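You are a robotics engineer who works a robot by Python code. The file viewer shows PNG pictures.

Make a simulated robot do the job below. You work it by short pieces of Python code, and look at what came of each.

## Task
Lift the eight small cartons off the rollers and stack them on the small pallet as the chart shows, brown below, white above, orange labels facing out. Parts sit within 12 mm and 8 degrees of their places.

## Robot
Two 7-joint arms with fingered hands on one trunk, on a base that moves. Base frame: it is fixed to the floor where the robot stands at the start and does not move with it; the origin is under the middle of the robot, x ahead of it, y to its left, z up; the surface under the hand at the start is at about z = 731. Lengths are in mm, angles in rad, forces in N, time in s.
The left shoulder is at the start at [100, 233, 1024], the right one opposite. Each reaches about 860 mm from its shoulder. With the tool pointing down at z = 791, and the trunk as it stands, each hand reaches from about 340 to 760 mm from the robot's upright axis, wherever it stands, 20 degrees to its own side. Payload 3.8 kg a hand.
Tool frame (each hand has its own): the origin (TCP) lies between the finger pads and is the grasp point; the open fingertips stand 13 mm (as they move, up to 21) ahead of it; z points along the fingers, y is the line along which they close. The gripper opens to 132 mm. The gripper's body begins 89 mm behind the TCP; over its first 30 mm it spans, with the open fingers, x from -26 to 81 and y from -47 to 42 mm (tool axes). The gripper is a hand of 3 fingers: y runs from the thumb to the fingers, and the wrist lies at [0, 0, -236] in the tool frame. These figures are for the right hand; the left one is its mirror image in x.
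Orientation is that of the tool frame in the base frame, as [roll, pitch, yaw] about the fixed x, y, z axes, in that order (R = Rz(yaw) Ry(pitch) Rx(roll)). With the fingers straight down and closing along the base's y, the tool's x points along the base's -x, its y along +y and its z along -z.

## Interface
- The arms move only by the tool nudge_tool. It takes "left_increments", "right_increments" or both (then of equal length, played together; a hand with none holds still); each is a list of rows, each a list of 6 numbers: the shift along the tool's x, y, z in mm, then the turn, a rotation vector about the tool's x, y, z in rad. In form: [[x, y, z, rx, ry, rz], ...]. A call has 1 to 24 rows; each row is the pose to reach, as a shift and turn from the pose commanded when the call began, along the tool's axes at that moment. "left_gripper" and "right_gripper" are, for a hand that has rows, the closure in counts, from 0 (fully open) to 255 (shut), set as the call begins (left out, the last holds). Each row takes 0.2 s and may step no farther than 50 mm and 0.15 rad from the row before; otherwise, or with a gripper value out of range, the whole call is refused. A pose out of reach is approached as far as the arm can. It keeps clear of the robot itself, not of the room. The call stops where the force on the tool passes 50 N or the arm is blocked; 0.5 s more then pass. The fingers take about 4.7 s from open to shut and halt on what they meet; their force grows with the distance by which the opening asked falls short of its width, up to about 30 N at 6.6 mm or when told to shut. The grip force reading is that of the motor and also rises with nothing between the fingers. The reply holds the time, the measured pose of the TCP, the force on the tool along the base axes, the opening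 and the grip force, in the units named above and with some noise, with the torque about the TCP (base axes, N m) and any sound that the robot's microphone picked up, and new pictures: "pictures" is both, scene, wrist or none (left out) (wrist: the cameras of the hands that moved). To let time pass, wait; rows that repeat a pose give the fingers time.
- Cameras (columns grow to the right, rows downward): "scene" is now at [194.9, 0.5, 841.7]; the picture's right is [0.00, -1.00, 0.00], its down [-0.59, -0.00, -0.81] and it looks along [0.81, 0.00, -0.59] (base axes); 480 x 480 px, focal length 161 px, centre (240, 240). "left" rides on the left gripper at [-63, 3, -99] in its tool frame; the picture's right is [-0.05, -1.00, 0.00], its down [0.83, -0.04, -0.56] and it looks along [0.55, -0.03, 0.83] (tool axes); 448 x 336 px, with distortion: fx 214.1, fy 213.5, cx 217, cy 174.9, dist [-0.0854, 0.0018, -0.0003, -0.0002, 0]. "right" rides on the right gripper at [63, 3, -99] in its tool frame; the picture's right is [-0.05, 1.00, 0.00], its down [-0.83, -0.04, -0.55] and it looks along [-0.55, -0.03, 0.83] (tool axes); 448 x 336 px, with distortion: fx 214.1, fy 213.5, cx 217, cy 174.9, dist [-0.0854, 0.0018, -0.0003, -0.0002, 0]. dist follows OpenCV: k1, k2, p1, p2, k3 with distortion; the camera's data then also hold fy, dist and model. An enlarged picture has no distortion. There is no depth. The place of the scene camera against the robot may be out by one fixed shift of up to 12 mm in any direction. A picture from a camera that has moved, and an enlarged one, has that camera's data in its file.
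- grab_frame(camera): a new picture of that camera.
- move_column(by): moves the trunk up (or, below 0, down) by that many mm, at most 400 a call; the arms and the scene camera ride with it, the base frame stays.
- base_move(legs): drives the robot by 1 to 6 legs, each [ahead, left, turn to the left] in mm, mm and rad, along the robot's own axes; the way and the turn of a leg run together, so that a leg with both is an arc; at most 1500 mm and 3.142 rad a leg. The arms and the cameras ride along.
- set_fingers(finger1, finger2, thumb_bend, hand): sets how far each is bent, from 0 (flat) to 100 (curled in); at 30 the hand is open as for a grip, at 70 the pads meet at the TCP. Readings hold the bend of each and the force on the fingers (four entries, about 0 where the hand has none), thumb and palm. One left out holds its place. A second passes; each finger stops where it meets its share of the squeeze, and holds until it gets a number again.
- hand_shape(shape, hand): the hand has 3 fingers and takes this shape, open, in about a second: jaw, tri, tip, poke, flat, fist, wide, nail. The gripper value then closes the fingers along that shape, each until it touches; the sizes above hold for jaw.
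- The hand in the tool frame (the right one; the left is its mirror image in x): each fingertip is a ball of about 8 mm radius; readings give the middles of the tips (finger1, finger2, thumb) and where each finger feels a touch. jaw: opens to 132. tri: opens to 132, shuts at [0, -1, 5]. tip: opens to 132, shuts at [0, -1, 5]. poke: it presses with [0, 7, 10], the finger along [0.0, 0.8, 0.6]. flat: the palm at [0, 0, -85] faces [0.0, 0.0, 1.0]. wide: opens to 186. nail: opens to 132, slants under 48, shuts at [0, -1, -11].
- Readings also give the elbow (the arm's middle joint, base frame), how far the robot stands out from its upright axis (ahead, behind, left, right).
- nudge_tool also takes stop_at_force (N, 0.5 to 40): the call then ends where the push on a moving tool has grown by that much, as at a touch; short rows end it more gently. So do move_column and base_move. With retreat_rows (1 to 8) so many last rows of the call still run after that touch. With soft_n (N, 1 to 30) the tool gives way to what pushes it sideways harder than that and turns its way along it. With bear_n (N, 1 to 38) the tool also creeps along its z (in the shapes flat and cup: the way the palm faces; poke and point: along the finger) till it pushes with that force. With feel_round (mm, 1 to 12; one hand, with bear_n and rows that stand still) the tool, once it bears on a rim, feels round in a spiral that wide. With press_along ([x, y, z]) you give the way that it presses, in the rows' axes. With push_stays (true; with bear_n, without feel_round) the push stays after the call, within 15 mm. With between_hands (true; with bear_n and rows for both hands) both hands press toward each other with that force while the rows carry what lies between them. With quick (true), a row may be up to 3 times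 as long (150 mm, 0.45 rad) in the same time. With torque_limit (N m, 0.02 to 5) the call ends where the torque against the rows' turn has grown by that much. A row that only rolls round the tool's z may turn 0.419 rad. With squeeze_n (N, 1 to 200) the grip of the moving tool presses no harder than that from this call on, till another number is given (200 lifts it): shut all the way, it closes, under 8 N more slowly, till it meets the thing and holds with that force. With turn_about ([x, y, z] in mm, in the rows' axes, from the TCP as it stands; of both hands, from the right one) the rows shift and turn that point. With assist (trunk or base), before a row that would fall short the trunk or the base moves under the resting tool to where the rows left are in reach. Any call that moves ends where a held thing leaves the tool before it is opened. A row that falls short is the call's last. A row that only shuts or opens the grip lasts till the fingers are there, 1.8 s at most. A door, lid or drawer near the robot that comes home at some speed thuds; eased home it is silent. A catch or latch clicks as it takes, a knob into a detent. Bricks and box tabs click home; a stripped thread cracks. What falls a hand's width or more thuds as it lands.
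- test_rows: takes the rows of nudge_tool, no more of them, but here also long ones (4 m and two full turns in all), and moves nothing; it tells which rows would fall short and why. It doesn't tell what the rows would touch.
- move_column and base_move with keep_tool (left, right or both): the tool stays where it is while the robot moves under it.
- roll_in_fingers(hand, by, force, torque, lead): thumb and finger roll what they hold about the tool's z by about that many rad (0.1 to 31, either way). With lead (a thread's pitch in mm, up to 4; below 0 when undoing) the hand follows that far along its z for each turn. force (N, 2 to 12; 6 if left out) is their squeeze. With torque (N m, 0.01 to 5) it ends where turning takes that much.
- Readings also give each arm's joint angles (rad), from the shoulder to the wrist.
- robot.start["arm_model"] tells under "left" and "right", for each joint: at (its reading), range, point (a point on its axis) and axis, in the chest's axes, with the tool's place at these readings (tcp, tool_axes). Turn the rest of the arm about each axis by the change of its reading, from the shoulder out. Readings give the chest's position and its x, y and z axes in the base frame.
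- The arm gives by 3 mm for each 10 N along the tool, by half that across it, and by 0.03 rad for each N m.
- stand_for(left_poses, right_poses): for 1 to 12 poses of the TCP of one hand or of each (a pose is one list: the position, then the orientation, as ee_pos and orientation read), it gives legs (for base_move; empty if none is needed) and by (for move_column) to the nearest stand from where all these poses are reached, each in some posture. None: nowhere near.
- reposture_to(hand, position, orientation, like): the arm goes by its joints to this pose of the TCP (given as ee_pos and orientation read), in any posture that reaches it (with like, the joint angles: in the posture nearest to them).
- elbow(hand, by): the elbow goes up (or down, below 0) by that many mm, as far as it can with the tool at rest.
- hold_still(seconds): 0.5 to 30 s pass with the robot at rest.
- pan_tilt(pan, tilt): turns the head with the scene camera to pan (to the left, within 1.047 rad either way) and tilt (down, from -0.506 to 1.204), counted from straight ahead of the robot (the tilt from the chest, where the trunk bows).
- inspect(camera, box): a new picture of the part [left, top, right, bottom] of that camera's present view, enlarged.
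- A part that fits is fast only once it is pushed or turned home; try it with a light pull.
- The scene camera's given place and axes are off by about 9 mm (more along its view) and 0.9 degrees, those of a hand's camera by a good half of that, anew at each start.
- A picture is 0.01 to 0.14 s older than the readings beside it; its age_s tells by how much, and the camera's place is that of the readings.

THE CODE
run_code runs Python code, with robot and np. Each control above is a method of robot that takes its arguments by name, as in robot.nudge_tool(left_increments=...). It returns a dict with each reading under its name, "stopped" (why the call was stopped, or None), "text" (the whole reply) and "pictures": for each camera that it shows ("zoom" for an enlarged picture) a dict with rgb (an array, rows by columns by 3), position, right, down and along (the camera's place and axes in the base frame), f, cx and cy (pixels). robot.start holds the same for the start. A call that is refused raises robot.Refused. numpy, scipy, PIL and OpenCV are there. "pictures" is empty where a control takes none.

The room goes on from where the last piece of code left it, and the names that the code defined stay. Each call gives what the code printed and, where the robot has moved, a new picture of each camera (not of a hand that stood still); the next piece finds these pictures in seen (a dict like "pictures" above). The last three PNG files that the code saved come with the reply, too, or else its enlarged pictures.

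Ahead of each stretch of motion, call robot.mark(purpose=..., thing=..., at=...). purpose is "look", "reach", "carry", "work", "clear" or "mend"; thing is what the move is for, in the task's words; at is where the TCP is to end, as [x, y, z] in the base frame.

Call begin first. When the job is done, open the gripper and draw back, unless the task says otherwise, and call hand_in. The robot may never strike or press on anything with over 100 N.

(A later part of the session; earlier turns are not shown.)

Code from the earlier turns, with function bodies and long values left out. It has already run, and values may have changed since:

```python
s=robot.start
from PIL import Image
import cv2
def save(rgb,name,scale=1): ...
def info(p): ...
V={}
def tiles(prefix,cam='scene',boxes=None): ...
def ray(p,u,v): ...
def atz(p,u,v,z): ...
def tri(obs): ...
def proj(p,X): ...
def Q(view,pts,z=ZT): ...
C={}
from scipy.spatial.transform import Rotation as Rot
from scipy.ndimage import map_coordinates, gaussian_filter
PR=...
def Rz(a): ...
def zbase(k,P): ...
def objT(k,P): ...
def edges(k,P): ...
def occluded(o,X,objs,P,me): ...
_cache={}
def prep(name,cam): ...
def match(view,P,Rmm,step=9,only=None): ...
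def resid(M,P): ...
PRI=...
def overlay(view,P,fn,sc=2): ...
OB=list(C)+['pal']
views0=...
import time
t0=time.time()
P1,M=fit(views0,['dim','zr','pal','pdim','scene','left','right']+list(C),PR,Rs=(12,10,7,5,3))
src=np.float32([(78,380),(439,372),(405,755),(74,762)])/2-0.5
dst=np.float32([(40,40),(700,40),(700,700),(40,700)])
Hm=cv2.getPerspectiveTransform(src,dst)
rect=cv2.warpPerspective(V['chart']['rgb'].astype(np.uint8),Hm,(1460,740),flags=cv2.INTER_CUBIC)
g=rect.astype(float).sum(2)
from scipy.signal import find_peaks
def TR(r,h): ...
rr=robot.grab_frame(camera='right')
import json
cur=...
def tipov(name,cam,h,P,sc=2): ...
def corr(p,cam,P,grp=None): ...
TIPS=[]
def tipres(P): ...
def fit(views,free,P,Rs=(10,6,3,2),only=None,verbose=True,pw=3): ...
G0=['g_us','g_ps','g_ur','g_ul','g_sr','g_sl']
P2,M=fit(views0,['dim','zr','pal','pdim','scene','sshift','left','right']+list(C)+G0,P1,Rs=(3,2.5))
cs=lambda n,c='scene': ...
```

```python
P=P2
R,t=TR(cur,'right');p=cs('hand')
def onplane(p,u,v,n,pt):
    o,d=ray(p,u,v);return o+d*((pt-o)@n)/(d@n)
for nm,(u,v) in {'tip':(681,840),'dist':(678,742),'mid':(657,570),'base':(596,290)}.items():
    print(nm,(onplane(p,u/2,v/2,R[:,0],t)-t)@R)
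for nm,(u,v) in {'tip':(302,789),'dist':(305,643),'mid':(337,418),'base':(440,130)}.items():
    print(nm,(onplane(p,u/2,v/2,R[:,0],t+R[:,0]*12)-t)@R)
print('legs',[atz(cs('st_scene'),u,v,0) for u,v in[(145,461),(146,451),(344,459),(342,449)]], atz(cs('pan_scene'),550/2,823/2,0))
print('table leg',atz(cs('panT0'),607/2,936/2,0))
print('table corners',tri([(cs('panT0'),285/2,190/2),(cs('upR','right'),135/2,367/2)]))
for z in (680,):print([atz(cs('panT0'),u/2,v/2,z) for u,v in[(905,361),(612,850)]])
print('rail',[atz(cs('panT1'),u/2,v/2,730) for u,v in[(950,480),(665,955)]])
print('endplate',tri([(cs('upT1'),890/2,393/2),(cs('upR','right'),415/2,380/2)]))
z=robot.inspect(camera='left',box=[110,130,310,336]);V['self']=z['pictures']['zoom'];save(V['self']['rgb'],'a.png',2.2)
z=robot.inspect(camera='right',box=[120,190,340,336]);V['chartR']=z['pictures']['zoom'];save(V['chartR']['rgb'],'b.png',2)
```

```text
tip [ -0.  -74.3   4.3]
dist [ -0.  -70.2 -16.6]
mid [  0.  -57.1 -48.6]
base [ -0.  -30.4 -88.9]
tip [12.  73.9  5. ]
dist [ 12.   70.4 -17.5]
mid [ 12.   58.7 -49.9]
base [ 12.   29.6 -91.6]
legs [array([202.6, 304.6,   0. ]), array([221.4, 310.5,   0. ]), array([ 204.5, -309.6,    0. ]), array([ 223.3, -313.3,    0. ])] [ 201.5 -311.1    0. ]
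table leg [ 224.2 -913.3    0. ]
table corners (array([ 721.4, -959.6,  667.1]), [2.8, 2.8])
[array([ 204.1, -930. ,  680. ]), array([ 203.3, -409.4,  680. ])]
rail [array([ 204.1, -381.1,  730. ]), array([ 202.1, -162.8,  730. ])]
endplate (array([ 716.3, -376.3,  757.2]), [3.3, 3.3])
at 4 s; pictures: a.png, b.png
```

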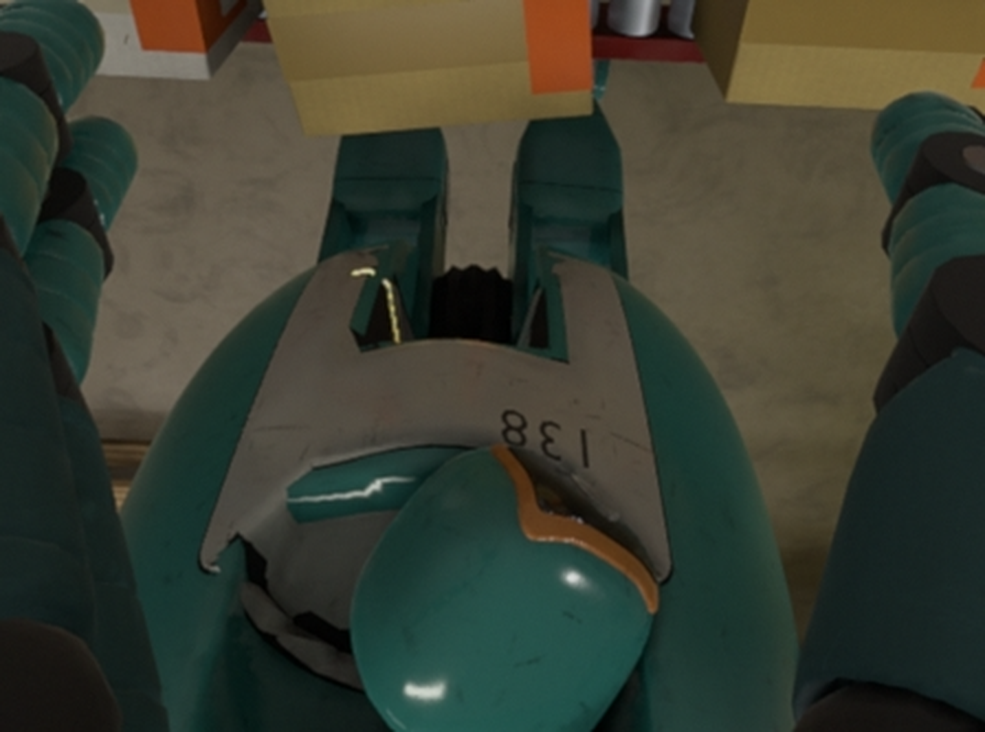

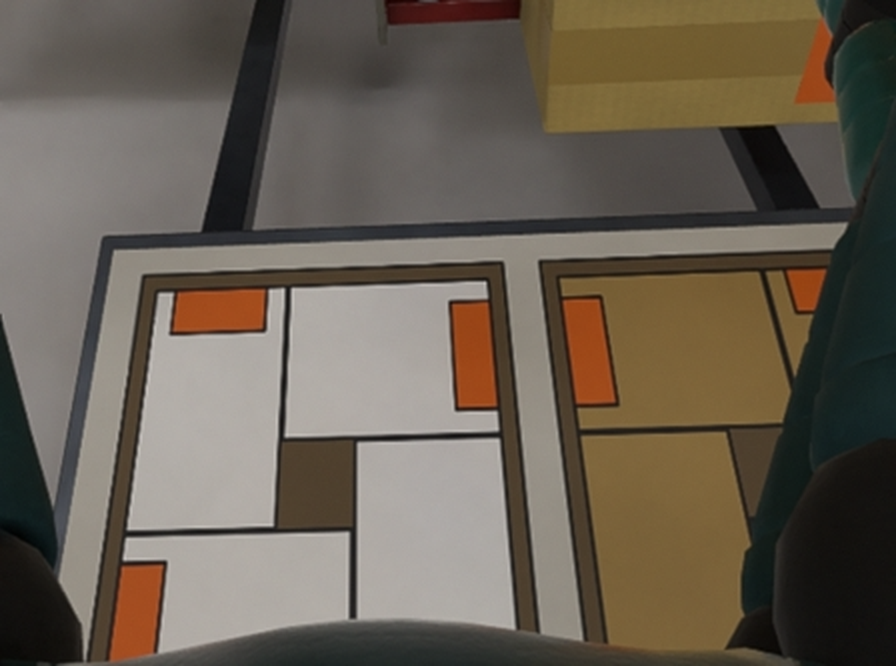

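```python
def Rdown(psi): 
    a=np.radians(psi);return np.array([[np.cos(a),np.sin(a),0],[np.sin(a),-np.cos(a),0],[0,0,-1.]])
def pose(x,y,z,psi): return [float(x),float(y),float(z),np.pi,0.,float(np.radians((psi+180)%360-180))]
px,py=P['pal'][:2]
TG={'bF':(91,61,90),'bR':(61,-91,0),'bN':(-91,-61,-90),'bL':(-61,91,180),'tL':(61,91,0),'tF':(91,-61,-90),'tR':(-61,-91,180),'tN':(-91,61,90)}
for k in C:
    for h in('right','left'):
        r=robot.stand_for(**{h+'_poses':[pose(P[k][0],P[k][1],840,P[k][2]),pose(P[k][0],P[k][1],880,P[k][2])]})
        print(k,h,r['text'].replace('\n',' | '))
for k,(x,y,a) in TG.items():
    r=robot.stand_for(right_poses=[pose(px+x,py+y,840 if k[0]=='b' else 950,a)]);print(k,r['text'].replace('\n',' | '))
```

```text
B1 right legs: [] | by: 0.0
B1 left legs: [[0.0, -75.0, 0.0]] | by: 0.0
B2 right legs: [] | by: 0.0
B2 left legs: [] | by: 0.0
B3 right legs: [[0.0, 75.0, 0.0], [0.0, 0.0, 0.524]] | by: 0.0
B3 left legs: [] | by: 0.0
B4 right legs: [[150.0, 0.0, 0.0]] | by: 0.0
B4 left legs: [[0.0, 0.0, -1.047]] | by: -100.0
W1 right legs: [] | by: 0.0
W1 left legs: [[0.0, -75.0, 0.0], [0.0, 0.0, -0.262]] | by: -100.0
W2 right legs: [[0.0, 75.0, 0.0]] | by: 0.0
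W2 left legs: [] | by: 0.0
W3 right legs: [[75.0, 0.0, 0.0], [0.0, 0.0, 0.524]] | by: -100.0
W3 left legs: [[0.0, 0.0, -1.047]] | by: -100.0
W4 right legs: [[0.0, 0.0, 1.047]] | by: -100.0
W4 left legs: [[150.0, 0.0, 0.0]] | by: 0.0
bF legs: [[0.0, -75.0, 0.0], [0.0, 0.0, 0.262]] | by: -100.0
bR legs: [[-75.0, -525.0, 0.0]] | by: -100.0
bN legs: [[0.0, -75.0, 0.0]] | by: -100.0
bL legs: [] | by: -100.0
tL legs: [[150.0, 0.0, 0.0]] | by: 0.0
tF legs: [[-75.0, -525.0, 0.0], [0.0, 0.0, 0.262]] | by: -100.0
tR legs: [[-150.0, -375.0, 0.0]] | by: -100.0
tN legs: [] | by: 0.0
at 4 s; pictures: scene
```

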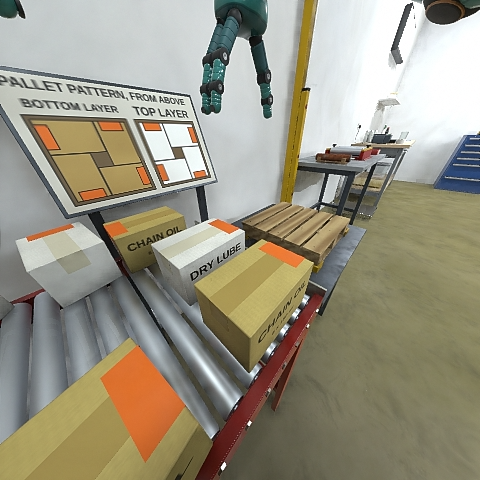

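```python
robot.mark(purpose='look',thing='floor between rollers and small pallet',at=[429,-355,1087])
r=robot.pan_tilt(pan=-0.45,tilt=1.15)
print(r['head pan, tilt'],r['stopped'])
V['down']=r['pictures']['scene'];print(info(V['down']))
save(V['down']['rgb'],'a.png',2)
```

```text
[-0.452, 0.998] None
{'position': [183.1, -36.3, 1008.6], 'right': [-0.436, -0.8999, 0.0], 'down': [-0.7564, 0.3665, -0.5418], 'along': [0.4876, -0.2363, -0.8405], 'f': 160.9, 'cx': 240.0, 'cy': 240.0, 'age_s': 0.043, 'rgb': (480, 480, 3)}
at 5 s; pictures: scene, a.png
```

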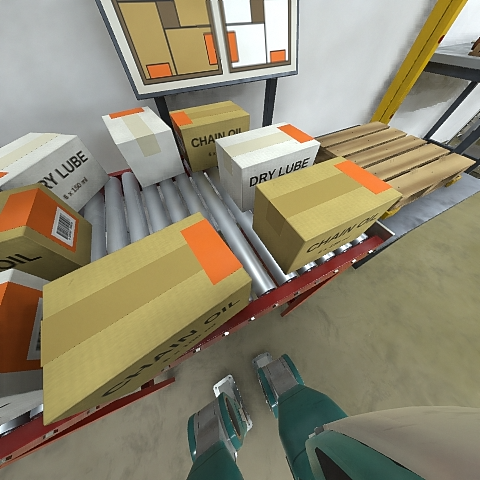

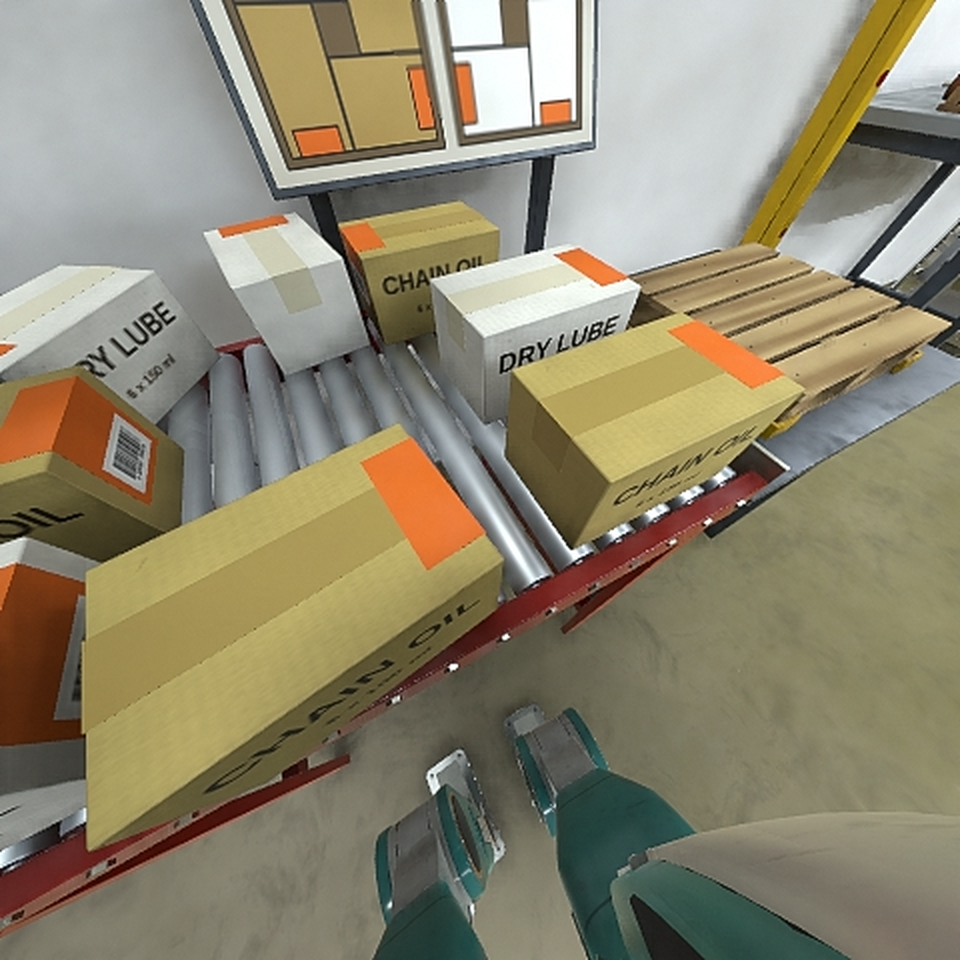

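```python
st=r
print([atz(cs('down'),u/2,v/2,z) for u,v,z in[(520,710,20),(445,760,20),(570,710,450),(410,815,450),(570,710,400),(650,850,850)]])
print('chart bl',tri([(cs('up_scene'),505/2,372/2),(cs('pan_scene'),133/2,437/2),(cs('down'),275/2,200/2)]), atz(cs('upT1'),292/2,175/2,870))
def rows_for(h,poses,base=None):
    R0,t0=base if base is not None else TR(st,h)
    return [[*map(float,R0.T@(np.array(t)-t0)),*map(float,Rot.from_matrix(R0.T@R).as_rotvec())] for R,t in poses]
ps=[(Rdown(225),[430,-300,1000]),(Rdown(270),[450,-240,840])]+[(Rdown(270),[x,-240,840]) for x in range(500,720,20)]
print(robot.test_rows(right_increments=rows_for('right',ps))['text'])
ps=[(Rdown(225),[430,-400,1000]),(Rdown(270),[341,-500,840])]+[(Rdown(270),[341,y,840]) for y in range(-600,-840,-20)]
q=robot.test_rows(right_increments=rows_for('right',ps));print(q)
```

```text
[array([ 112.2, -105.9,   20. ]), array([108.4,  99.3,  20. ]), array([ 107.3, -140.1,  450. ]), array([108.4,  97.6, 450. ]), array([ 101.4, -149.1,  400. ]), array([111.2, -69.9, 850. ])]
chart bl (array([748.2, -42.1, 878.6]), [3.8, 0.3, 3.6]) [772.8 -39.8 870. ]
right hand would fall short: row 10, 11, 12, 13 (row 10: the arm is stretched; short by 4.0 mm and 0.0 rad; the last pose is in reach with the trunk moved by -100.0 mm; with assist the robot looks for a place from which the rows are in reach)
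right fingertips at the last pose, as now bent (base frame): [[626.0, -254.0, 836.0], [626.0, -230.0, 835.0], [775.0, -242.0, 837.0]]
{'stopped': None, 'text': 'right hand would fall short: row 12, 13, 14 (row 12: the arm is stretched; short by 18.0 mm and 0.0 rad; no clear posture reaches the last pose from here; it does with the base 71.0 mm ahead and -71.0 to the left; it does with the tool turned by [-0.367, -0.367, 0.0] rad about the base axes; with assist the robot looks for a place from which the rows are in reach)\nright fingertips at the last pose, as now bent (base frame): [[266.0, -833.0, 837.0], [266.0, -809.0, 837.0], [415.0, -821.0, 838.0]]', 'right hand would fall short': 'row 12, 13, 14 (row 12: the arm is stretched; short by 18.0 mm and 0.0 rad; no clear posture reaches the last pose from here; it does with the base 71.0 mm ahead and -71.0 to the left; it does with the tool turned by [-0.367, -0.367, 0.0] rad about the base axes; with assist the robot looks for a place from which the rows are in reach)', 'right fingertips at the last pose, as now bent (base frame)': [[266.0, -833.0, 837.0], [266.0, -809.0, 837.0], [415.0, -821.0, 838.0]], 'pictures': {}}
at 5 s; pictures: scene
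```

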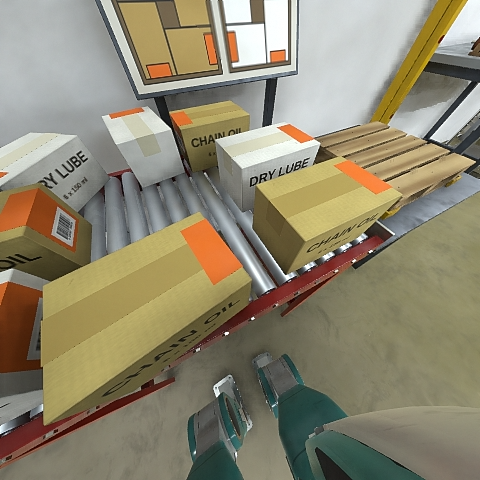

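```python
from scipy.spatial.transform import Slerp
def psi_of(R): return np.degrees(np.arctan2(R[1,0],R[0,0]))
def Rp(psi,tx=0,ty=0): return Rdown(psi)@Rot.from_rotvec(np.radians([tx,ty,0])).as_matrix()
PSI={'left':180.,'right':180.}
def curq(h):
    R,t=TR(st,h);a=psi_of(R);a=PSI[h]+(a-PSI[h]+180)%360-180
    for i in range(4):
        e=np.degrees(Rot.from_matrix(Rdown(a).T@R).as_rotvec());a-=e[2]
    return np.array([*t,a,e[0],e[1]])
def full(w): return np.array(list(w)+[0]*(6-len(w)),float)
def dense(pts,blend):
    out=[pts[0]]
    for i in range(1,len(pts)-1):
        a,b,c=pts[i-1],pts[i],pts[i+1]
        la=max(np.linalg.norm((b-a)[:3]),1e-6);lc=max(np.linalg.norm((c-b)[:3]),1e-6)
        p0=b+(a-b)*min(.5,blend/la);p2=b+(c-b)*min(.5,blend/lc)
        out+=[(1-u)**2*p0+2*u*(1-u)*b+u*u*p2 for u in np.linspace(0,1,12)]
    return np.array(out+[pts[-1]])
def path(h,wps,v=42,w=7.8,blend=40,start=None,acc=2.5):
    D=dense([curq(h) if start is None else start]+[full(x) for x in wps],blend)
    d=np.diff(D,axis=0);c=np.r_[0,np.cumsum(np.maximum(np.linalg.norm(d[:,:3],axis=1)/v,np.linalg.norm(d[:,3:],axis=1)/w)+1e-9)]
    n=1
    while True:
        k=np.arange(n);sp=np.minimum(1,np.minimum(k+.8,n-k-.4)/acc)
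        if sp.sum()>=c[-1]:break
        n+=1
    sN=np.cumsum(sp)/sp.sum()*c[-1]
    return np.stack([np.interp(sN,c,D[:,i]) for i in range(6)],1)
def torows(h,Q): return rows_for(h,[(Rp(*q[3:]),q[:3]) for q in Q])
def brief(r,hs=('left','right')):
    print('t',r['time'],'stopped',r['stopped'],'base',r['robot x, y, heading'],'trunk',r['trunk travel left (down, up)'])
    for h in hs: print(' ',h,np.round(curq(h),1),'F',r[h+'_force'],'T',r[h+'_torque'],'open',r[h+'_opening'],'grip',r[h+'_finger_force'],r[h+'_finger forces'])
    for l in r['text'].split('\n'):
        if l.split(':')[0] not in s: print('  >>',l)
def go(L=None,R=None,hold=0,dL=0,dR=0,test=True,**kw):
    global st
    Qs={h:Q for h,Q in(('left',L),('right',R)) if Q is not None}
    rows={h:[[0.]*6]*(dL if h=='left' else dR)+torows(h,Q) for h,Q in Qs.items()}
    n=max(len(x) for x in rows.values())+hold
    assert n<=24,n
    a={h+'_increments':x+[x[-1]]*(n-len(x)) for h,x in rows.items()}
    if test:
        tx=robot.test_rows(**a)['text']
        if 'short' in tx: print('NOT MOVED:',tx); raise RuntimeError('short')
    st=robot.nudge_tool(**a,**kw)
    for h,Q in Qs.items(): PSI[h]=Q[-1][3]
    brief(st,list(Qs)); return st
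def drive(x,y,hd=0,via=(),**kw):
    global st
    bx,by,bh=st['robot x, y, heading'];legs=[]
    for (a,b) in list(via)+[(x,y)]:
        d=Rz(-(bh+hd)/2)@np.array([a-bx,b-by,0]);legs.append([float(d[0]),float(d[1]),float(hd-bh)]);bx,by,bh=a,b,hd
    st=robot.base_move(legs=legs,**kw);brief(st);return st
def tst(h,seq):
    Q=[curq(h)]
    for w in seq:
        w=full(w);a=Q[-1];Q+=[(a+w)/2,w]
    tx=robot.test_rows(**{h+'_increments':torows(h,Q[1:])})['text'];print(h,tx.split('\n')[0])
# poses relative to the robot
tst('left',[(315,132,880,278),(315,132,840,278),(315,132,890,278),(351,-29,880,270),(351,-29,840,270),(351,-29,900,270),(400,243,900,270),(400,243,840,270),(400,243,990,270),(330,130,900,180),(330,130,840,180),(330,130,830,180,35)])
tst('right',[(342,-134,880,270),(342,-134,840,270),(342,-134,890,270),(500,-190,890,360),(503,-59,880,360),(503,-59,840,360),(503,-59,900,360),(595,-190,900,270),(595,-190,840,270),(595,-190,990,270),(480,0,990,270),(480,0,840,270)])
tst('left',[(291,242,880,270),(291,242,840,270),(291,242,990,270),(480,-20,990,270),(480,-20,950,270),(480,-20,1020,270),(580,130,900,325),(580,130,840,325),(580,130,990,325),(450,130,990,180),(450,130,950,180),(450,130,940,180,35)])
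tst('right',[(461,-243,880,270),(461,-243,840,270),(461,-243,990,270),(330,-190,990,180),(330,-60,950,180),(330,-60,1020,180),(630,-120,900,188,0,-18),(630,-120,840,188,0,-18),(500,-120,990,188,0,-18),(340,30,990,270,0,-18),(340,30,950,270,0,-18)])
print(Rp(180,35)[:,2],Rp(188,0,-18)[:,2])
```

```text
left every row is in reach
right right hand would fall short: row 5, 6, 7, 8, 9, 10, 11, 12, 13, 14, 15, 16, 17, 18, 19, 20, 21, 22, 23, 24 (row 5: the arm would meet the other arm; short by 4.0 mm and 0.0 rad; another posture of the arm reaches the last pose; with assist the robot looks for a place from which the rows are in reach)
left every row is in reach
right right hand would fall short: row 10, 11, 12, 13, 14, 15, 16, 17, 18, 19, 20, 21, 22 (row 10: the arm would meet the other arm; short by 49.0 mm and 0.0 rad; the last pose is in reach with the trunk moved by -50.0 mm; with assist the robot looks for a place from which the rows are in reach)
[-0.  -0.6 -0.8] [ 0.3  0.  -1. ]
at 5 s; pictures: scene
```

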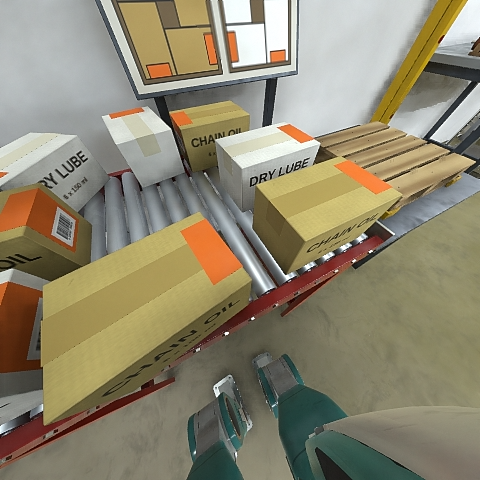

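```python
def tst2(Ls,Rs):
    a={}
    for h,seq in(('left',Ls),('right',Rs)):
        Q=[curq(h)]
        for w in seq:
            w=full(w);Q+=[(Q[-1]+w)/2,w]
        a[h]=torows(h,Q[1:])
    n=max(map(len,a.values()))
    tx=robot.test_rows(**{h+'_increments':x+[x[-1]]*(n-len(x)) for h,x in a.items()})['text'];print([l for l in tx.split('\n') if 'fingertips' not in l])
tst2([(350,300,950,270)],[(342,-134,880,270),(342,-134,840,270),(342,-134,890,270),(500,-190,890,360),(503,-59,880,360),(503,-59,840,360),(503,-59,900,360),(595,-190,900,270),(595,-190,840,270),(595,-190,990,270),(480,0,990,270),(480,0,840,270)])
tst2([(350,300,950,270)],[(461,-243,880,270),(461,-243,840,270),(461,-243,990,270),(330,-190,990,180),(330,-60,950,180),(330,-60,1020,180),(630,-120,900,188,0,-18),(630,-120,840,188,0,-18),(500,-120,990,188,0,-18),(340,30,990,270,0,-18),(340,30,950,270,0,-18)])
tst2([(315,132,880,278),(315,132,840,278),(315,132,890,278),(351,-29,880,270),(351,-29,840,270),(351,-29,900,270),(400,243,900,270)],[(342,-134,880,270),(342,-134,840,270),(342,-134,890,270),(510,-200,890,360),(510,-200,890,360),(510,-200,890,360),(503,-59,860,360)])
```

```text
['every row is in reach']
['every row is in reach']
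['every row is in reach']
at 5 s; pictures: scene
```

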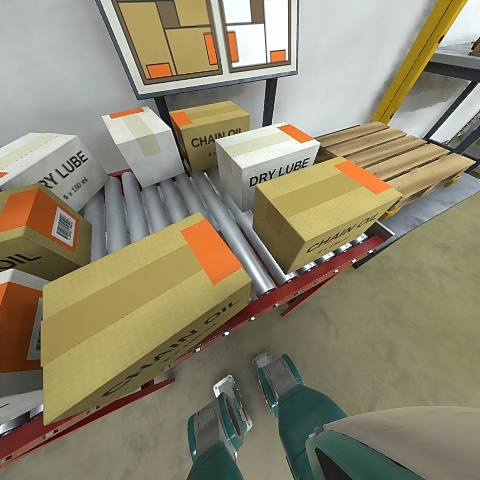

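```python
robot.mark(purpose='reach',thing='two near brown cartons',at=[292,-244,840])
robot.pan_tilt(pan=0,tilt=0.6)
drive(-50,-110)
go(L=path('left',[(*P['B2'][:2],950,P['B2'][2]+355),(*P['B2'][:2],885,P['B2'][2]+360)]),
   R=path('right',[(*P['B1'][:2],950,P['B1'][2]+355),(*P['B1'][:2],885,P['B1'][2]+360)]))
NV=[0]
def snap(objs,cams=('scene','left','right'),focus=()):
    NV[0]+=1;n=NV[0];vs=[]
    for c in cams:
        nm=f's{n}_{c}';V[nm]=robot.grab_frame(camera=c)['pictures'][c];g=f'g_{n}{c[0]}';vs.append((nm,c,g,list(objs)))
        if c=='scene':
            for k in focus:
                X=edges(k,P).reshape(-1,3);p=cs(nm)
                X=X[(X-p['position'])@p['along']>20]
                U=np.clip(proj(p,X),0,480);lo=np.clip(U.min(0)-10,0,480);hi=np.clip(U.max(0)+10,0,480)
                if (hi-lo).min()<25: continue
                V[nm+k]=robot.inspect(camera=c,box=[int(lo[0]),int(lo[1]),int(hi[0]),int(hi[1])])['pictures']['zoom'];vs.append((nm+k,c,g,list(objs)))
    return vs
def show(Pn,ks):
    for k in ks: print(k,np.round(Pn[k],2).tolist())
v1=snap(OB,focus=['B1','B2','W1','B4','W3'])
Pn,M=fit(v1,OB[:-1],P,Rs=(5,3,2));show(Pn,OB[:-1])
for v in v1[-2:]:
    Pq,M=fit([v],['B1','B2'],P,Rs=(5,3,2),only=['B1','B2']);print(v[0]);show(Pq,['B1','B2'])
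overlay(v1[0],P,'a.png');overlay(v1[-2],P,'b.png');overlay(v1[-1],P,'c.png')
```

```text
t 9.0 stopped None base [-48.2, -112.3, -0.004] trunk [-481.0, 0.0]
  left [ 320.1 -129.7 1120.5  180.    -0.3    0. ] F [-0.1, 0.2, -0.6] T [-0.02, 0.02, 0.03] open 132.0 grip 0.1 [0.1, 0.0, 0.0, 0.0, 0.0, 0.0]
  right [ 376.1 -466.3 1089.5  180.1   -0.1   -0.1] F [-0.4, 0.0, -0.1] T [-0.03, 0.0, -0.02] open 132.3 grip 0.1 [0.0, 0.0, 0.1, 0.0, 0.1, 0.0]
t 12.5 stopped None base [-48.2, -112.4, -0.004] trunk [-481.0, 0.0]
  left [265.2  20.8 885.3 278.1  -0.2   0.1] F [0.5, 0.1, 0.1] T [0.02, 0.05, -0.04] open 132.0 grip 0.1 [0.0, 0.0, 0.0, 0.0, 0.0, 0.0]
  right [ 291.7 -245.8  884.7  270.    -0.1    0.1] F [0.3, -0.3, 0.3] T [0.04, -0.03, 0.0] open 132.3 grip 0.0 [0.1, 0.1, 0.1, 0.1, 0.0, 0.1]
  >> left joints allow a turn about the tool's z of: [4.712, -1.222]
  >> right joints allow a turn about the tool's z of: [1.571, -4.363]
n 2830 med 0.26
B1 [291.72, -243.68, -89.8]
B2 [265.04, 21.86, -81.64]
B3 [459.59, 243.33, -90.22]
B4 [661.28, -190.55, 89.99]
W1 [461.9, -243.07, -88.63]
W2 [290.64, 242.17, -90.29]
W3 [695.01, -11.63, 7.92]
W4 [643.3, 209.17, 145.58]
n 176 med 0.34
s1_left
B1 [291.04, -244.95, -90.15]
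B2 [265.03, 22.53, -81.67]
n 201 med 0.31
s1_right
B1 [291.58, -243.7, -89.86]
B2 [265.11, 20.75, -81.56]
at 13 s; pictures: scene, right, left, a.png, b.png, c.png
```

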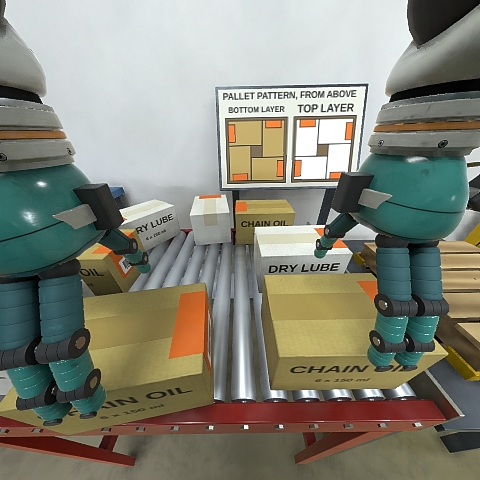

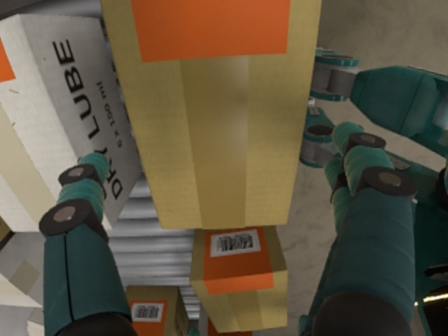

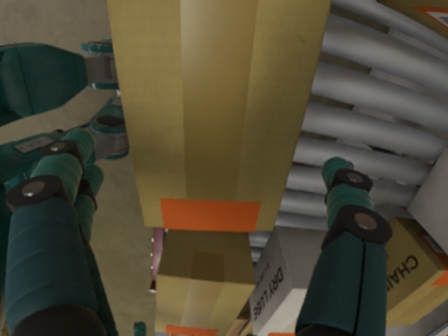

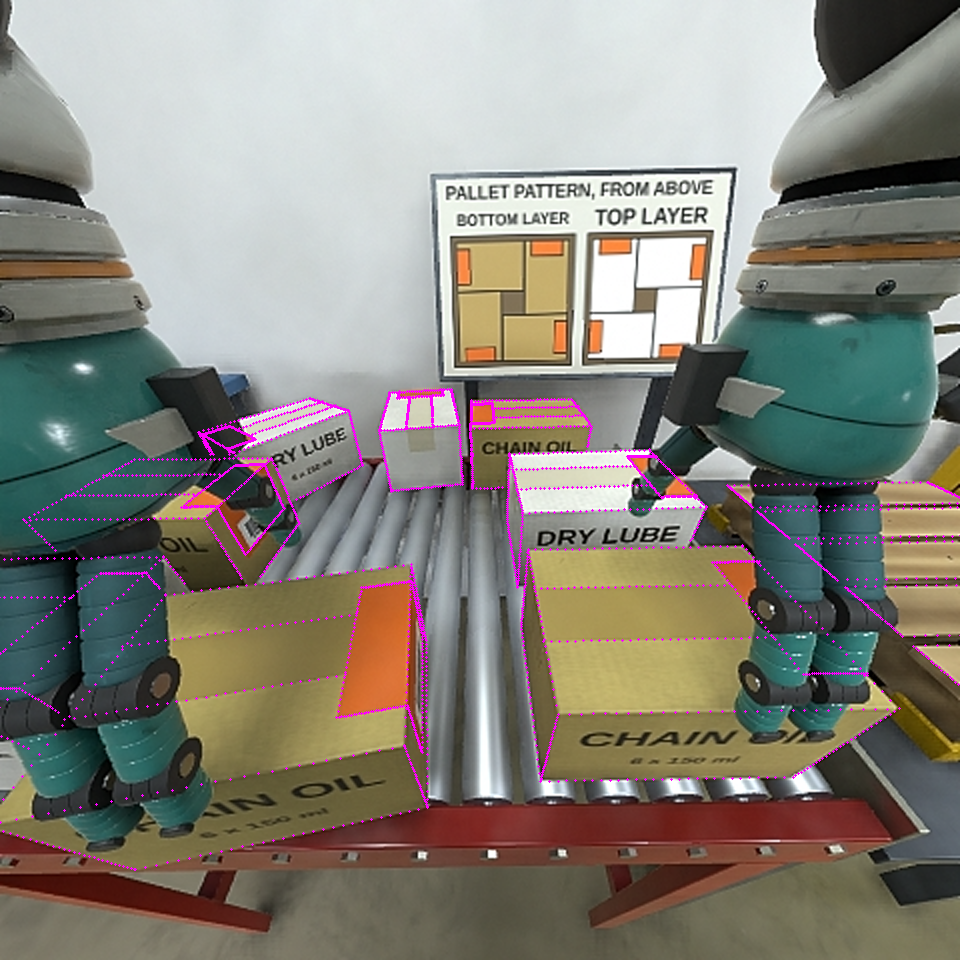

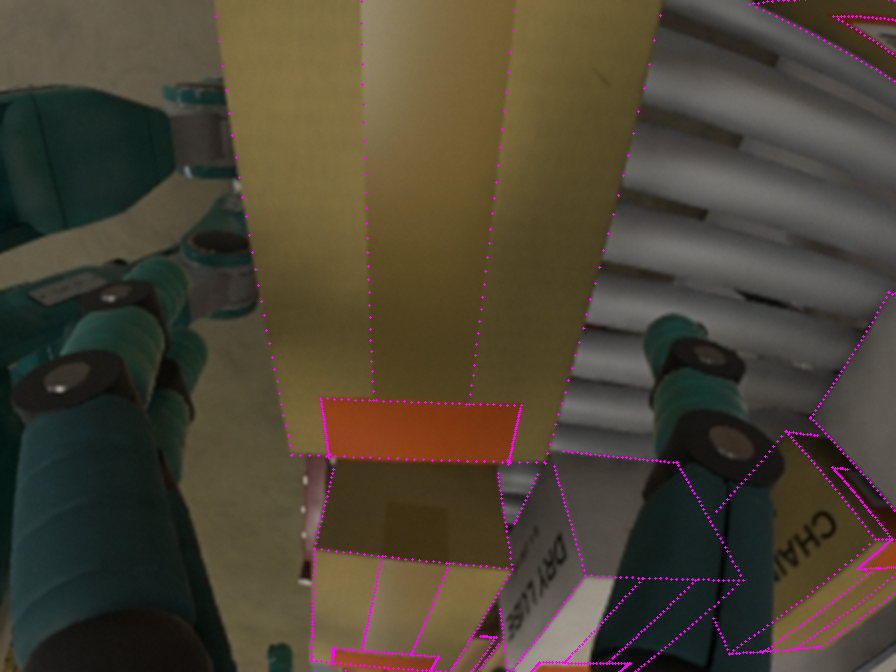

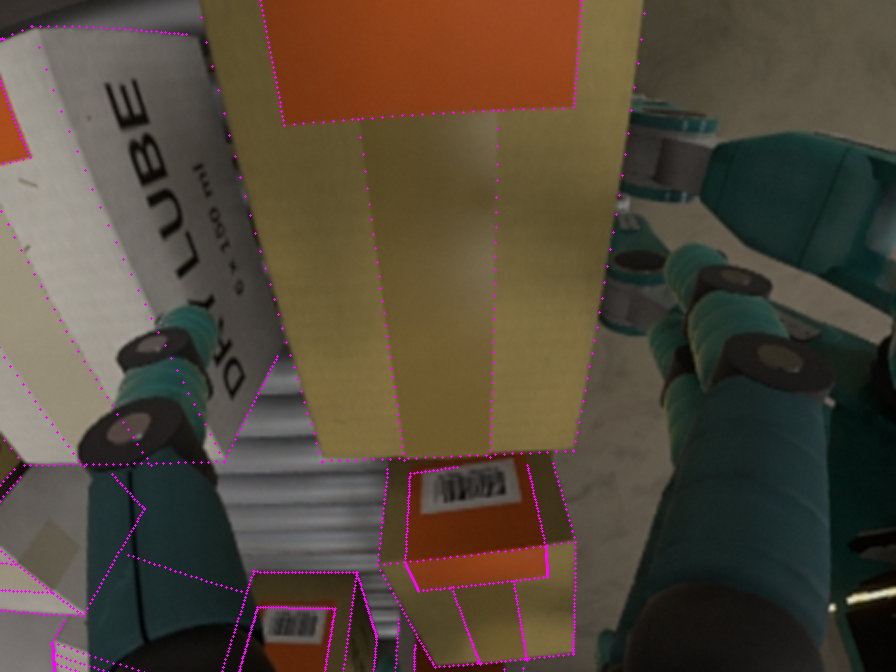

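```python
ZG=839.5
def at(k,z,off=360): return (*P[k][:2],z,P[k][2]+off)
go(L=path('left',[at('B2',ZG)],v=18),R=path('right',[at('B1',ZG)],v=18))
def grip(n=3,**kw):
    global st
    a={h+'_increments':[[0.]*6]*n for h in('left','right') if h+'_gripper' in kw}
    st=robot.nudge_tool(**a,**kw);brief(st,[k.split('_')[0] for k in a]);return st
grip(n=4,left_gripper=255,right_gripper=255)
print(st['text'])
```

```text
t 14.0 stopped None base [-48.2, -112.4, -0.004] trunk [-481.0, 0.0]
  left [264.4  22.8 837.7 278.5   0.2  -0. ] F [0.9, -0.5, -0.3] T [0.01, -0.02, 0.0] open 132.0 grip 0.3 [0.0, 0.0, 0.0, 0.1, 0.0, 0.1]
  right [ 292.6 -242.6  839.5  270.     0.2    0.1] F [-0.2, -0.6, 0.7] T [-0.01, -0.04, -0.01] open 132.3 grip 0.0 [0.0, 0.1, 0.0, 0.1, 0.0, 0.1]
  >> left joints allow a turn about the tool's z of: [4.887, -1.571]
  >> right joints allow a turn about the tool's z of: [1.745, -4.538]
t 15.7 stopped None base [-48.2, -112.4, -0.004] trunk [-481.0, 0.0]
  left [265.8  23.5 838.8 278.5   0.1  -0. ] F [2.1, 0.2, 0.5] T [-0.01, 0.06, 0.02] open 114.3 grip 30.0 [14.1, 14.1, 0.0, 0.0, 30.6, 0.0]
  right [ 293.1 -242.6  839.9  270.     0.3    0.1] F [0.5, 0.0, 0.5] T [0.01, -0.08, -0.01] open 115.0 grip 30.4 [14.8, 14.7, 0.0, 0.0, 30.2, 0.0]
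  >> left_mean force: [0.73, 0.12, 0.18]
  >> left_touch: [[-10.8, 59.3, 7.0], [11.5, 58.3, 5.9], [-1.1, -58.9, -2.5]]
  >> right_mean force: [0.08, -0.14, 0.48]
  >> right_touch: [[12.2, 60.1, 6.1], [-12.2, 60.2, 6.1], [0.3, -57.6, -0.5]]
  >> left joints allow a turn about the tool's z of: [4.887, -1.571]
  >> right joints allow a turn about the tool's z of: [1.745, -4.538]
time: 15.7
left_ee_pos: [265.8, 23.5, 838.8]
left_orientation: [-3.14, 0.0, -1.423]
left_force: [2.1, 0.2, 0.5]
left_mean force: [0.73, 0.12, 0.18]
left_torque: [-0.01, 0.06, 0.02]
left_opening: 114.3
left_finger_force: 30.0
left_shape: jaw
left_bend: [36.0, 36.0, 36.0]
left_finger forces: [14.1, 14.1, 0.0, 0.0, 30.6, 0.0]
left_fingertips: [[-11.1, 64.1, 5.9], [11.6, 65.1, 5.2], [0.1, -64.6, 4.7]]
left_touch: [[-10.8, 59.3, 7.0], [11.5, 58.3, 5.9], [-1.1, -58.9, -2.5]]
left_joint angles: [1.306, 0.951, -1.45, 2.206, -1.88, 1.358, 1.709]
left_elbow: [232.4, 313.2, 1146.3]
right_ee_pos: [293.1, -242.6, 839.9]
right_orientation: [-3.136, -0.001, -1.57]
right_force: [0.5, 0.0, 0.5]
right_mean force: [0.08, -0.14, 0.48]
right_torque: [0.01, -0.08, -0.01]
right_opening: 115.0
right_finger_force: 30.4
right_shape: jaw
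right_bend: [36.0, 36.0, 36.0]
right_finger forces: [14.8, 14.7, 0.0, 0.0, 30.2, 0.0]
right_fingertips: [[11.7, 64.3, 5.1], [-11.6, 65.0, 6.9], [0.5, -63.5, 5.3]]
right_touch: [[12.2, 60.1, 6.1], [-12.2, 60.2, 6.1], [0.3, -57.6, -0.5]]
right_joint angles: [1.101, 0.878, -1.175, 2.11, -1.929, 1.557, 1.419]
right_elbow: [219.5, -530.5, 1091.9]
left joints allow a turn about the tool's z of: [4.887, -1.571]
right joints allow a turn about the tool's z of: [1.745, -4.538]
trunk travel left (down, up): [-481.0, 0.0]
robot x, y, heading: [-48.2, -112.4, -0.004]
stands out: [420.0, 280.0, 492.0, 484.0]
chest position: [-70.1, -111.7, 1184.1]
chest axes: [[0.9929, 0.0, -0.1191], [0.0, 1.0, 0.0], [0.1191, 0.0, 0.9929]]
head pan, tilt: [0.002, 0.6]
at 16 s; pictures: scene, right, left
```

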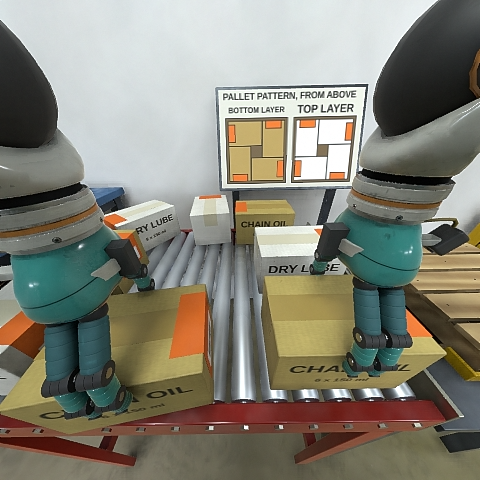

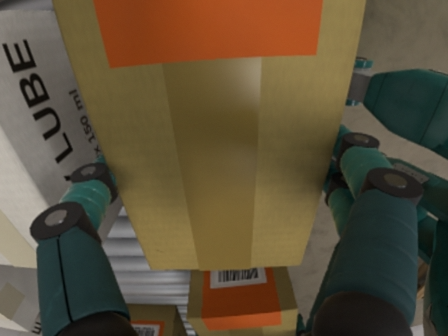

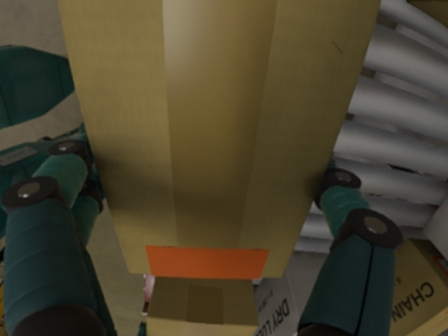

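```python
def camM(p): return np.stack([p['right'],p['down'],p['along']],1)
MT={}
for h in('left','right'):
    R,t=TR(s,h);p=s['pictures'][h];MT[h]=(R.T@camM(p),R.T@(p['position']-t));print(h,np.round(MT[h][0],4).tolist(),MT[h][1])
def toolfrom(p,h):
    R=camM(p)@MT[h][0].T;R=Rot.from_matrix(R).as_matrix();return R,p['position']-R@MT[h][1]
def refresh(n=3):
    for h in('left','right'):
        T=[toolfrom(robot.grab_frame(camera=h)['pictures'][h],h) for i in range(n)]
        st[h+'_ee_pos']=np.mean([t for R,t in T],0).tolist();st[h+'_orientation']=Rot.from_matrix([R for R,t in T]).mean().as_euler('xyz').tolist()
px,py=P['pal'][:2]
robot.mark(purpose='carry',thing='two brown cartons',at=[px-91,py-61,840])
go(L=path('left',[curq('left')+[0,0,50,0,0,0]],v=16),R=path('right',[curq('right')+[0,0,50,0,0,0]],v=16))
HELD={}
def inhand(h,k,flip,views,Rs=(6,4,2)):
    global P
    nm=[v for v in views if v[1]==h][0][0];R,t=toolfrom(V[nm],h)
    Rr,tr=HELD.get((h,k),(Rdown(0).T@Rz(np.pi*flip),np.array([0,0,-10.])))
    Rc=R@Rr;tc=t+R@tr;e=Rot.from_matrix(Rc).as_euler('xyz',degrees=True)
    P[k]=np.array([tc[0],tc[1],e[2],tc[2],e[0],e[1]])
    Pq,M=fit([v for v in views if v[1] in(h,'scene')],[k],P,Rs=Rs,only=[k]);P[k]=Pq[k]
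    Rc,tc=objT(k,P);HELD[(h,k)]=(R.T@Rc,R.T@(tc-t))
    print(h,k,'world',np.round(P[k],1),'in tool',np.round(HELD[(h,k)][1],1),np.round(np.degrees(Rot.from_matrix(R.T@Rc@(Rdown(0).T@Rz(np.pi*flip)).T).as_rotvec()),1))
v2=snap(OB)
inhand('left','B2',0,v2);inhand('right','B1',0,v2)
refresh();print(curq('left'),curq('right'))
overlay(v2[0],P,'a.png')
```

```text
left [[-0.0538, 0.8296, 0.5557], [-0.9985, -0.0433, -0.032], [-0.0026, -0.5565, 0.8308]] [-62.7   4.8 -98.9]
right [[-0.0537, -0.8318, -0.5525], [0.9986, -0.0432, -0.032], [0.0028, -0.5534, 0.8329]] [  62.7    3.3 -100.3]
t 18.0 stopped None base [-48.2, -112.4, -0.004] trunk [-481.0, 0.0]
  left [265.3  21.8 888.  278.5   0.2  -0. ] F [0.7, 0.9, -10.4] T [0.02, 0.02, 0.01] open 113.9 grip 29.6 [15.0, 15.1, 0.0, 0.0, 30.4, 0.0]
  right [ 292.5 -243.   888.4  270.     0.2    0.1] F [-0.6, 0.5, -10.5] T [0.02, -0.01, 0.01] open 114.5 grip 30.0 [15.2, 15.1, 0.0, 0.0, 30.5, 0.1]
  >> left_touch: [[-11.9, 58.8, 6.4], [11.4, 59.7, 6.2], [0.3, -59.4, -2.1]]
  >> right_touch: [[13.0, 59.6, 6.2], [-12.6, 59.5, 5.9], [0.0, -57.6, -1.4]]
  >> left joints allow a turn about the tool's z of: [4.712, -1.222]
  >> right joints allow a turn about the tool's z of: [1.571, -4.363]
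n 199 med 0.49
left B2 world [263.8  21.8 -81.5 897.6   0.7  -0.5] in tool [ 0.6  1.  -9.4] [ 0.7  0.5 -0.1]
n 202 med 0.22
right B1 world [ 293.8 -243.7  -89.9  895.7   -0.3   -0.2] in tool [ 1.5 -0.2 -7.5] [-0.4  0.2  0.1]
[264.8  22.6 888.2 278.4   0.1  -0. ] [ 293.6 -242.2  888.2  270.2    0.    -0. ]
at 18 s; pictures: scene, right, left, a.png
```

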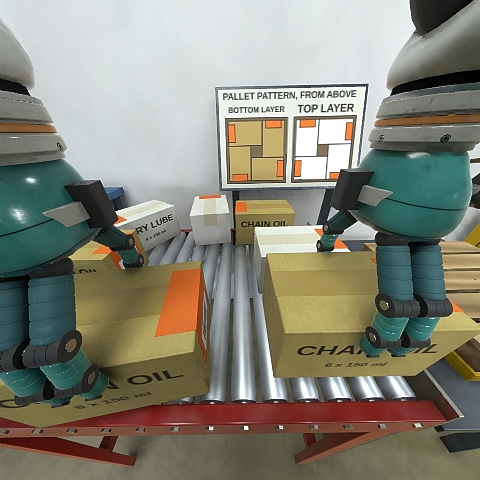

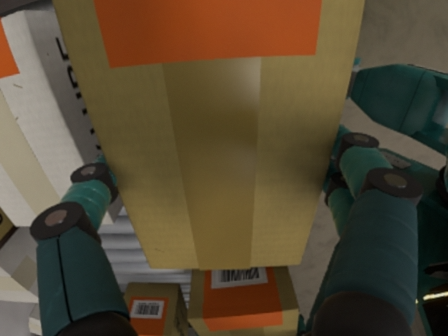

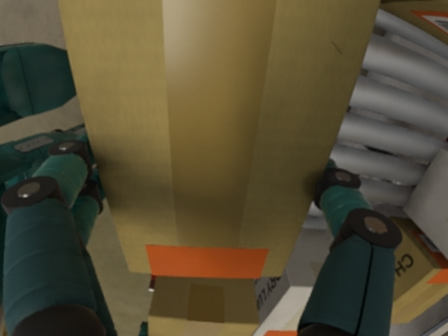

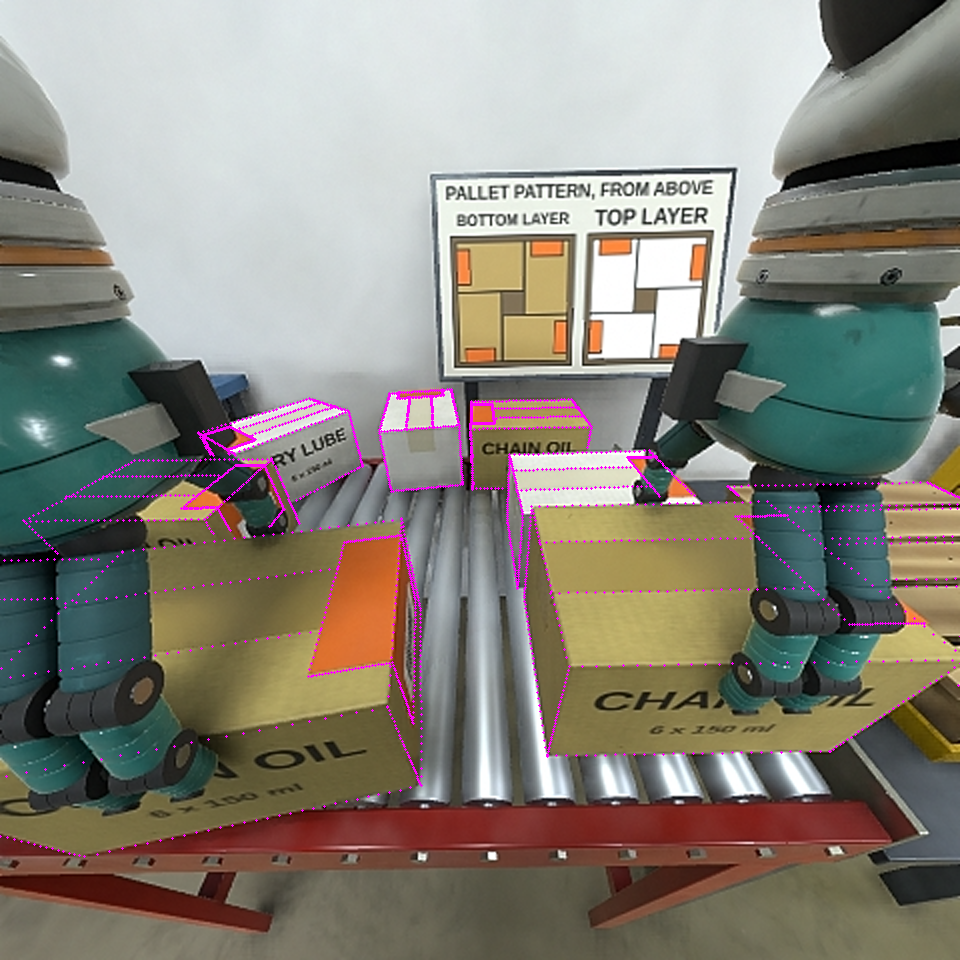

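```python
Rm=np.array([[-0.05,-0.831,-0.554],[0.9986,-0.0432,-0.032],[0.0,-0.555,0.832]])
print(np.array([robot.grab_frame(camera='right')['pictures']['right']['position'] for i in range(4)]))
b=atz(cs('pan_scene'),712/2,342/2,880);print('bench corner',b, atz(cs('panT0'),735/2,250/2,150))
assert b[1]<-1400
drive(-10,-720)
v3=snap(OB,focus=['pal'])
inhand('left','B2',0,v3);inhand('right','B1',0,v3)
Pq,M=fit(v3,['pal'],P,Rs=(4,3,2),only=['pal']);show(Pq,['pal'])
overlay(v3[0],P,'a.png')
```

```text
[[ 290.5 -304.9  988.5]
 [ 290.5 -304.9  988.5]
 [ 290.5 -304.9  988.5]
 [ 290.5 -304.9  988.5]]
bench corner [  361.1 -1145.4   880. ] [  597.1 -2461.6   150. ]
Traceback (most recent call last):
  File "code22", line 5, in <module>
    assert b[1]<-1400
           ^^^^^^^^^^
AssertionError
at 18 s; pictures: none, as the robot has not moved
```

```python
p=cs('pan_scene')
f=atz(p,702/2,448/2,0);print('far front leg foot',f)
for u,v in[(712,342),(770,310),(690,380)]: print(onplane(p,u/2,v/2,np.array([1.,0,0]),f))
w=atz(cs('panT0'),615/2,222/2,0);print('wall foot',w)
print('back corner',onplane(p,598/2,335/2,np.array([1.,0,0]),w),'post',onplane(p,575/2,390/2,np.array([1.,0,0]),w))
save(V['pan_scene']['rgb'][120:260,270:420],'a.png',6)
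```

```text
far front leg foot [  450.6 -2542.2     0. ]
[  450.6 -1652.4   800.6]
[  450.6 -3129.5   794.3]
[  450.6 -1496.9   689.2]
wall foot [  942.2 -2850.4     0. ]
back corner [  942.2 -1710.4   771.8] post [  942.2 -1557.3   536.4]
at 18 s; pictures: a.png
```

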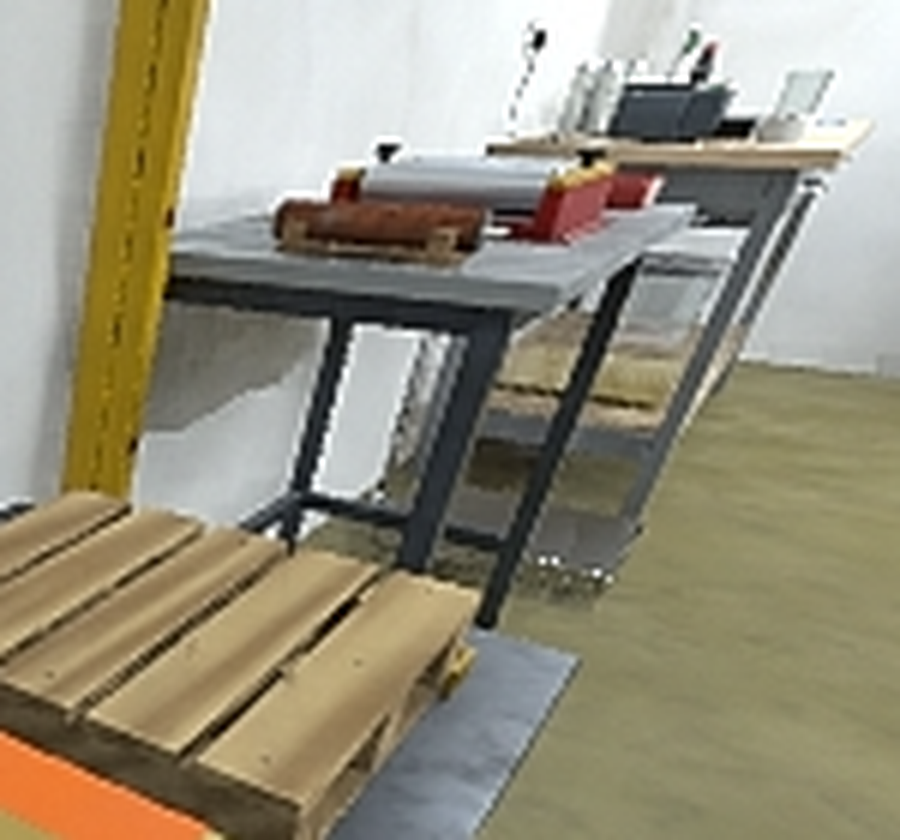

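```python
MTs={'left':[MT['left']],'right':[MT['right']]}
def refresh():
    for h in('left','right'):
        p=robot.grab_frame(camera=h)['pictures'][h]
        if not st.get('_ref'):
            R,t=TR(st,h);MTs[h].append((R.T@camM(p),R.T@(p['position']-t)))
            MT[h]=(Rot.from_matrix([m[0] for m in MTs[h]]).mean().as_matrix(),np.array([63. if h=='right' else -63.,3.2,-99.]))
        R,t=toolfrom(p,h);st[h+'_ee_pos']=t.tolist();st[h+'_orientation']=Rot.from_matrix(R).as_euler('xyz').tolist()
    st['_ref']=True
drive(-10,-720)
refresh();print(curq('left'),curq('right'))
v3=snap(OB,focus=['pal'])
inhand('left','B2',0,v3);inhand('right','B1',0,v3)
Pq,M=fit(v3,['pal'],P,Rs=(4,3,2),only=['pal']);show(Pq,['pal'])
overlay(v3[0],P,'a.png')
```

```text
t 22.2 stopped stopped in leg 1: the robot was blocked (the scanner: something stands in the base's way); the commanded pose is now the measured one base [-47.0, -172.7, -0.0] trunk [-482.0, 0.0]
  left [267.4 -36.8 889.  278.5   0.2  -0. ] F [-1.3, 0.8, -11.0] T [-0.02, 0.0, 0.0] open 113.8 grip 29.7 [15.0, 15.6, 0.0, 0.0, 30.7, 0.0]
  right [ 294.6 -302.2  888.3  270.     0.1    0.1] F [1.0, -0.4, -11.0] T [0.01, -0.01, -0.01] open 114.5 grip 30.9 [14.8, 14.9, 0.1, 0.0, 29.8, 0.0]
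  >> left_touch: [[-10.5, 59.7, 5.4], [12.2, 58.8, 5.7], [-0.1, -58.9, -1.4]]
  >> right_touch: [[11.8, 59.4, 6.8], [-12.1, 60.2, 5.5], [-0.1, -58.0, -2.2]]
  >> stops so far: 1
  >> stopped in leg 1: the robot was blocked (the scanner: something stands in the base's way); the commanded pose is now the measured one
[267.5 -36.2 888.9 278.4   0.1  -0. ] [ 294.  -302.2  888.6  270.1    0.    -0. ]
n 211 med 0.31
left B2 world [267.9 -37.6 -81.7 897.7   0.3  -0.2] in tool [ 1.4 -0.1 -8.9] [0.2 0.2 0.1]
n 241 med 0.46
right B1 world [ 295.4 -303.6  -89.5  895.9   -0.1    0.4] in tool [ 1.4 -1.5 -7.3] [-0.2 -0.4 -0.4]
n 136 med 0.16
pal [431.95, -687.72, 0.11, 740.71]
at 22 s; pictures: scene, right, left, a.png
```

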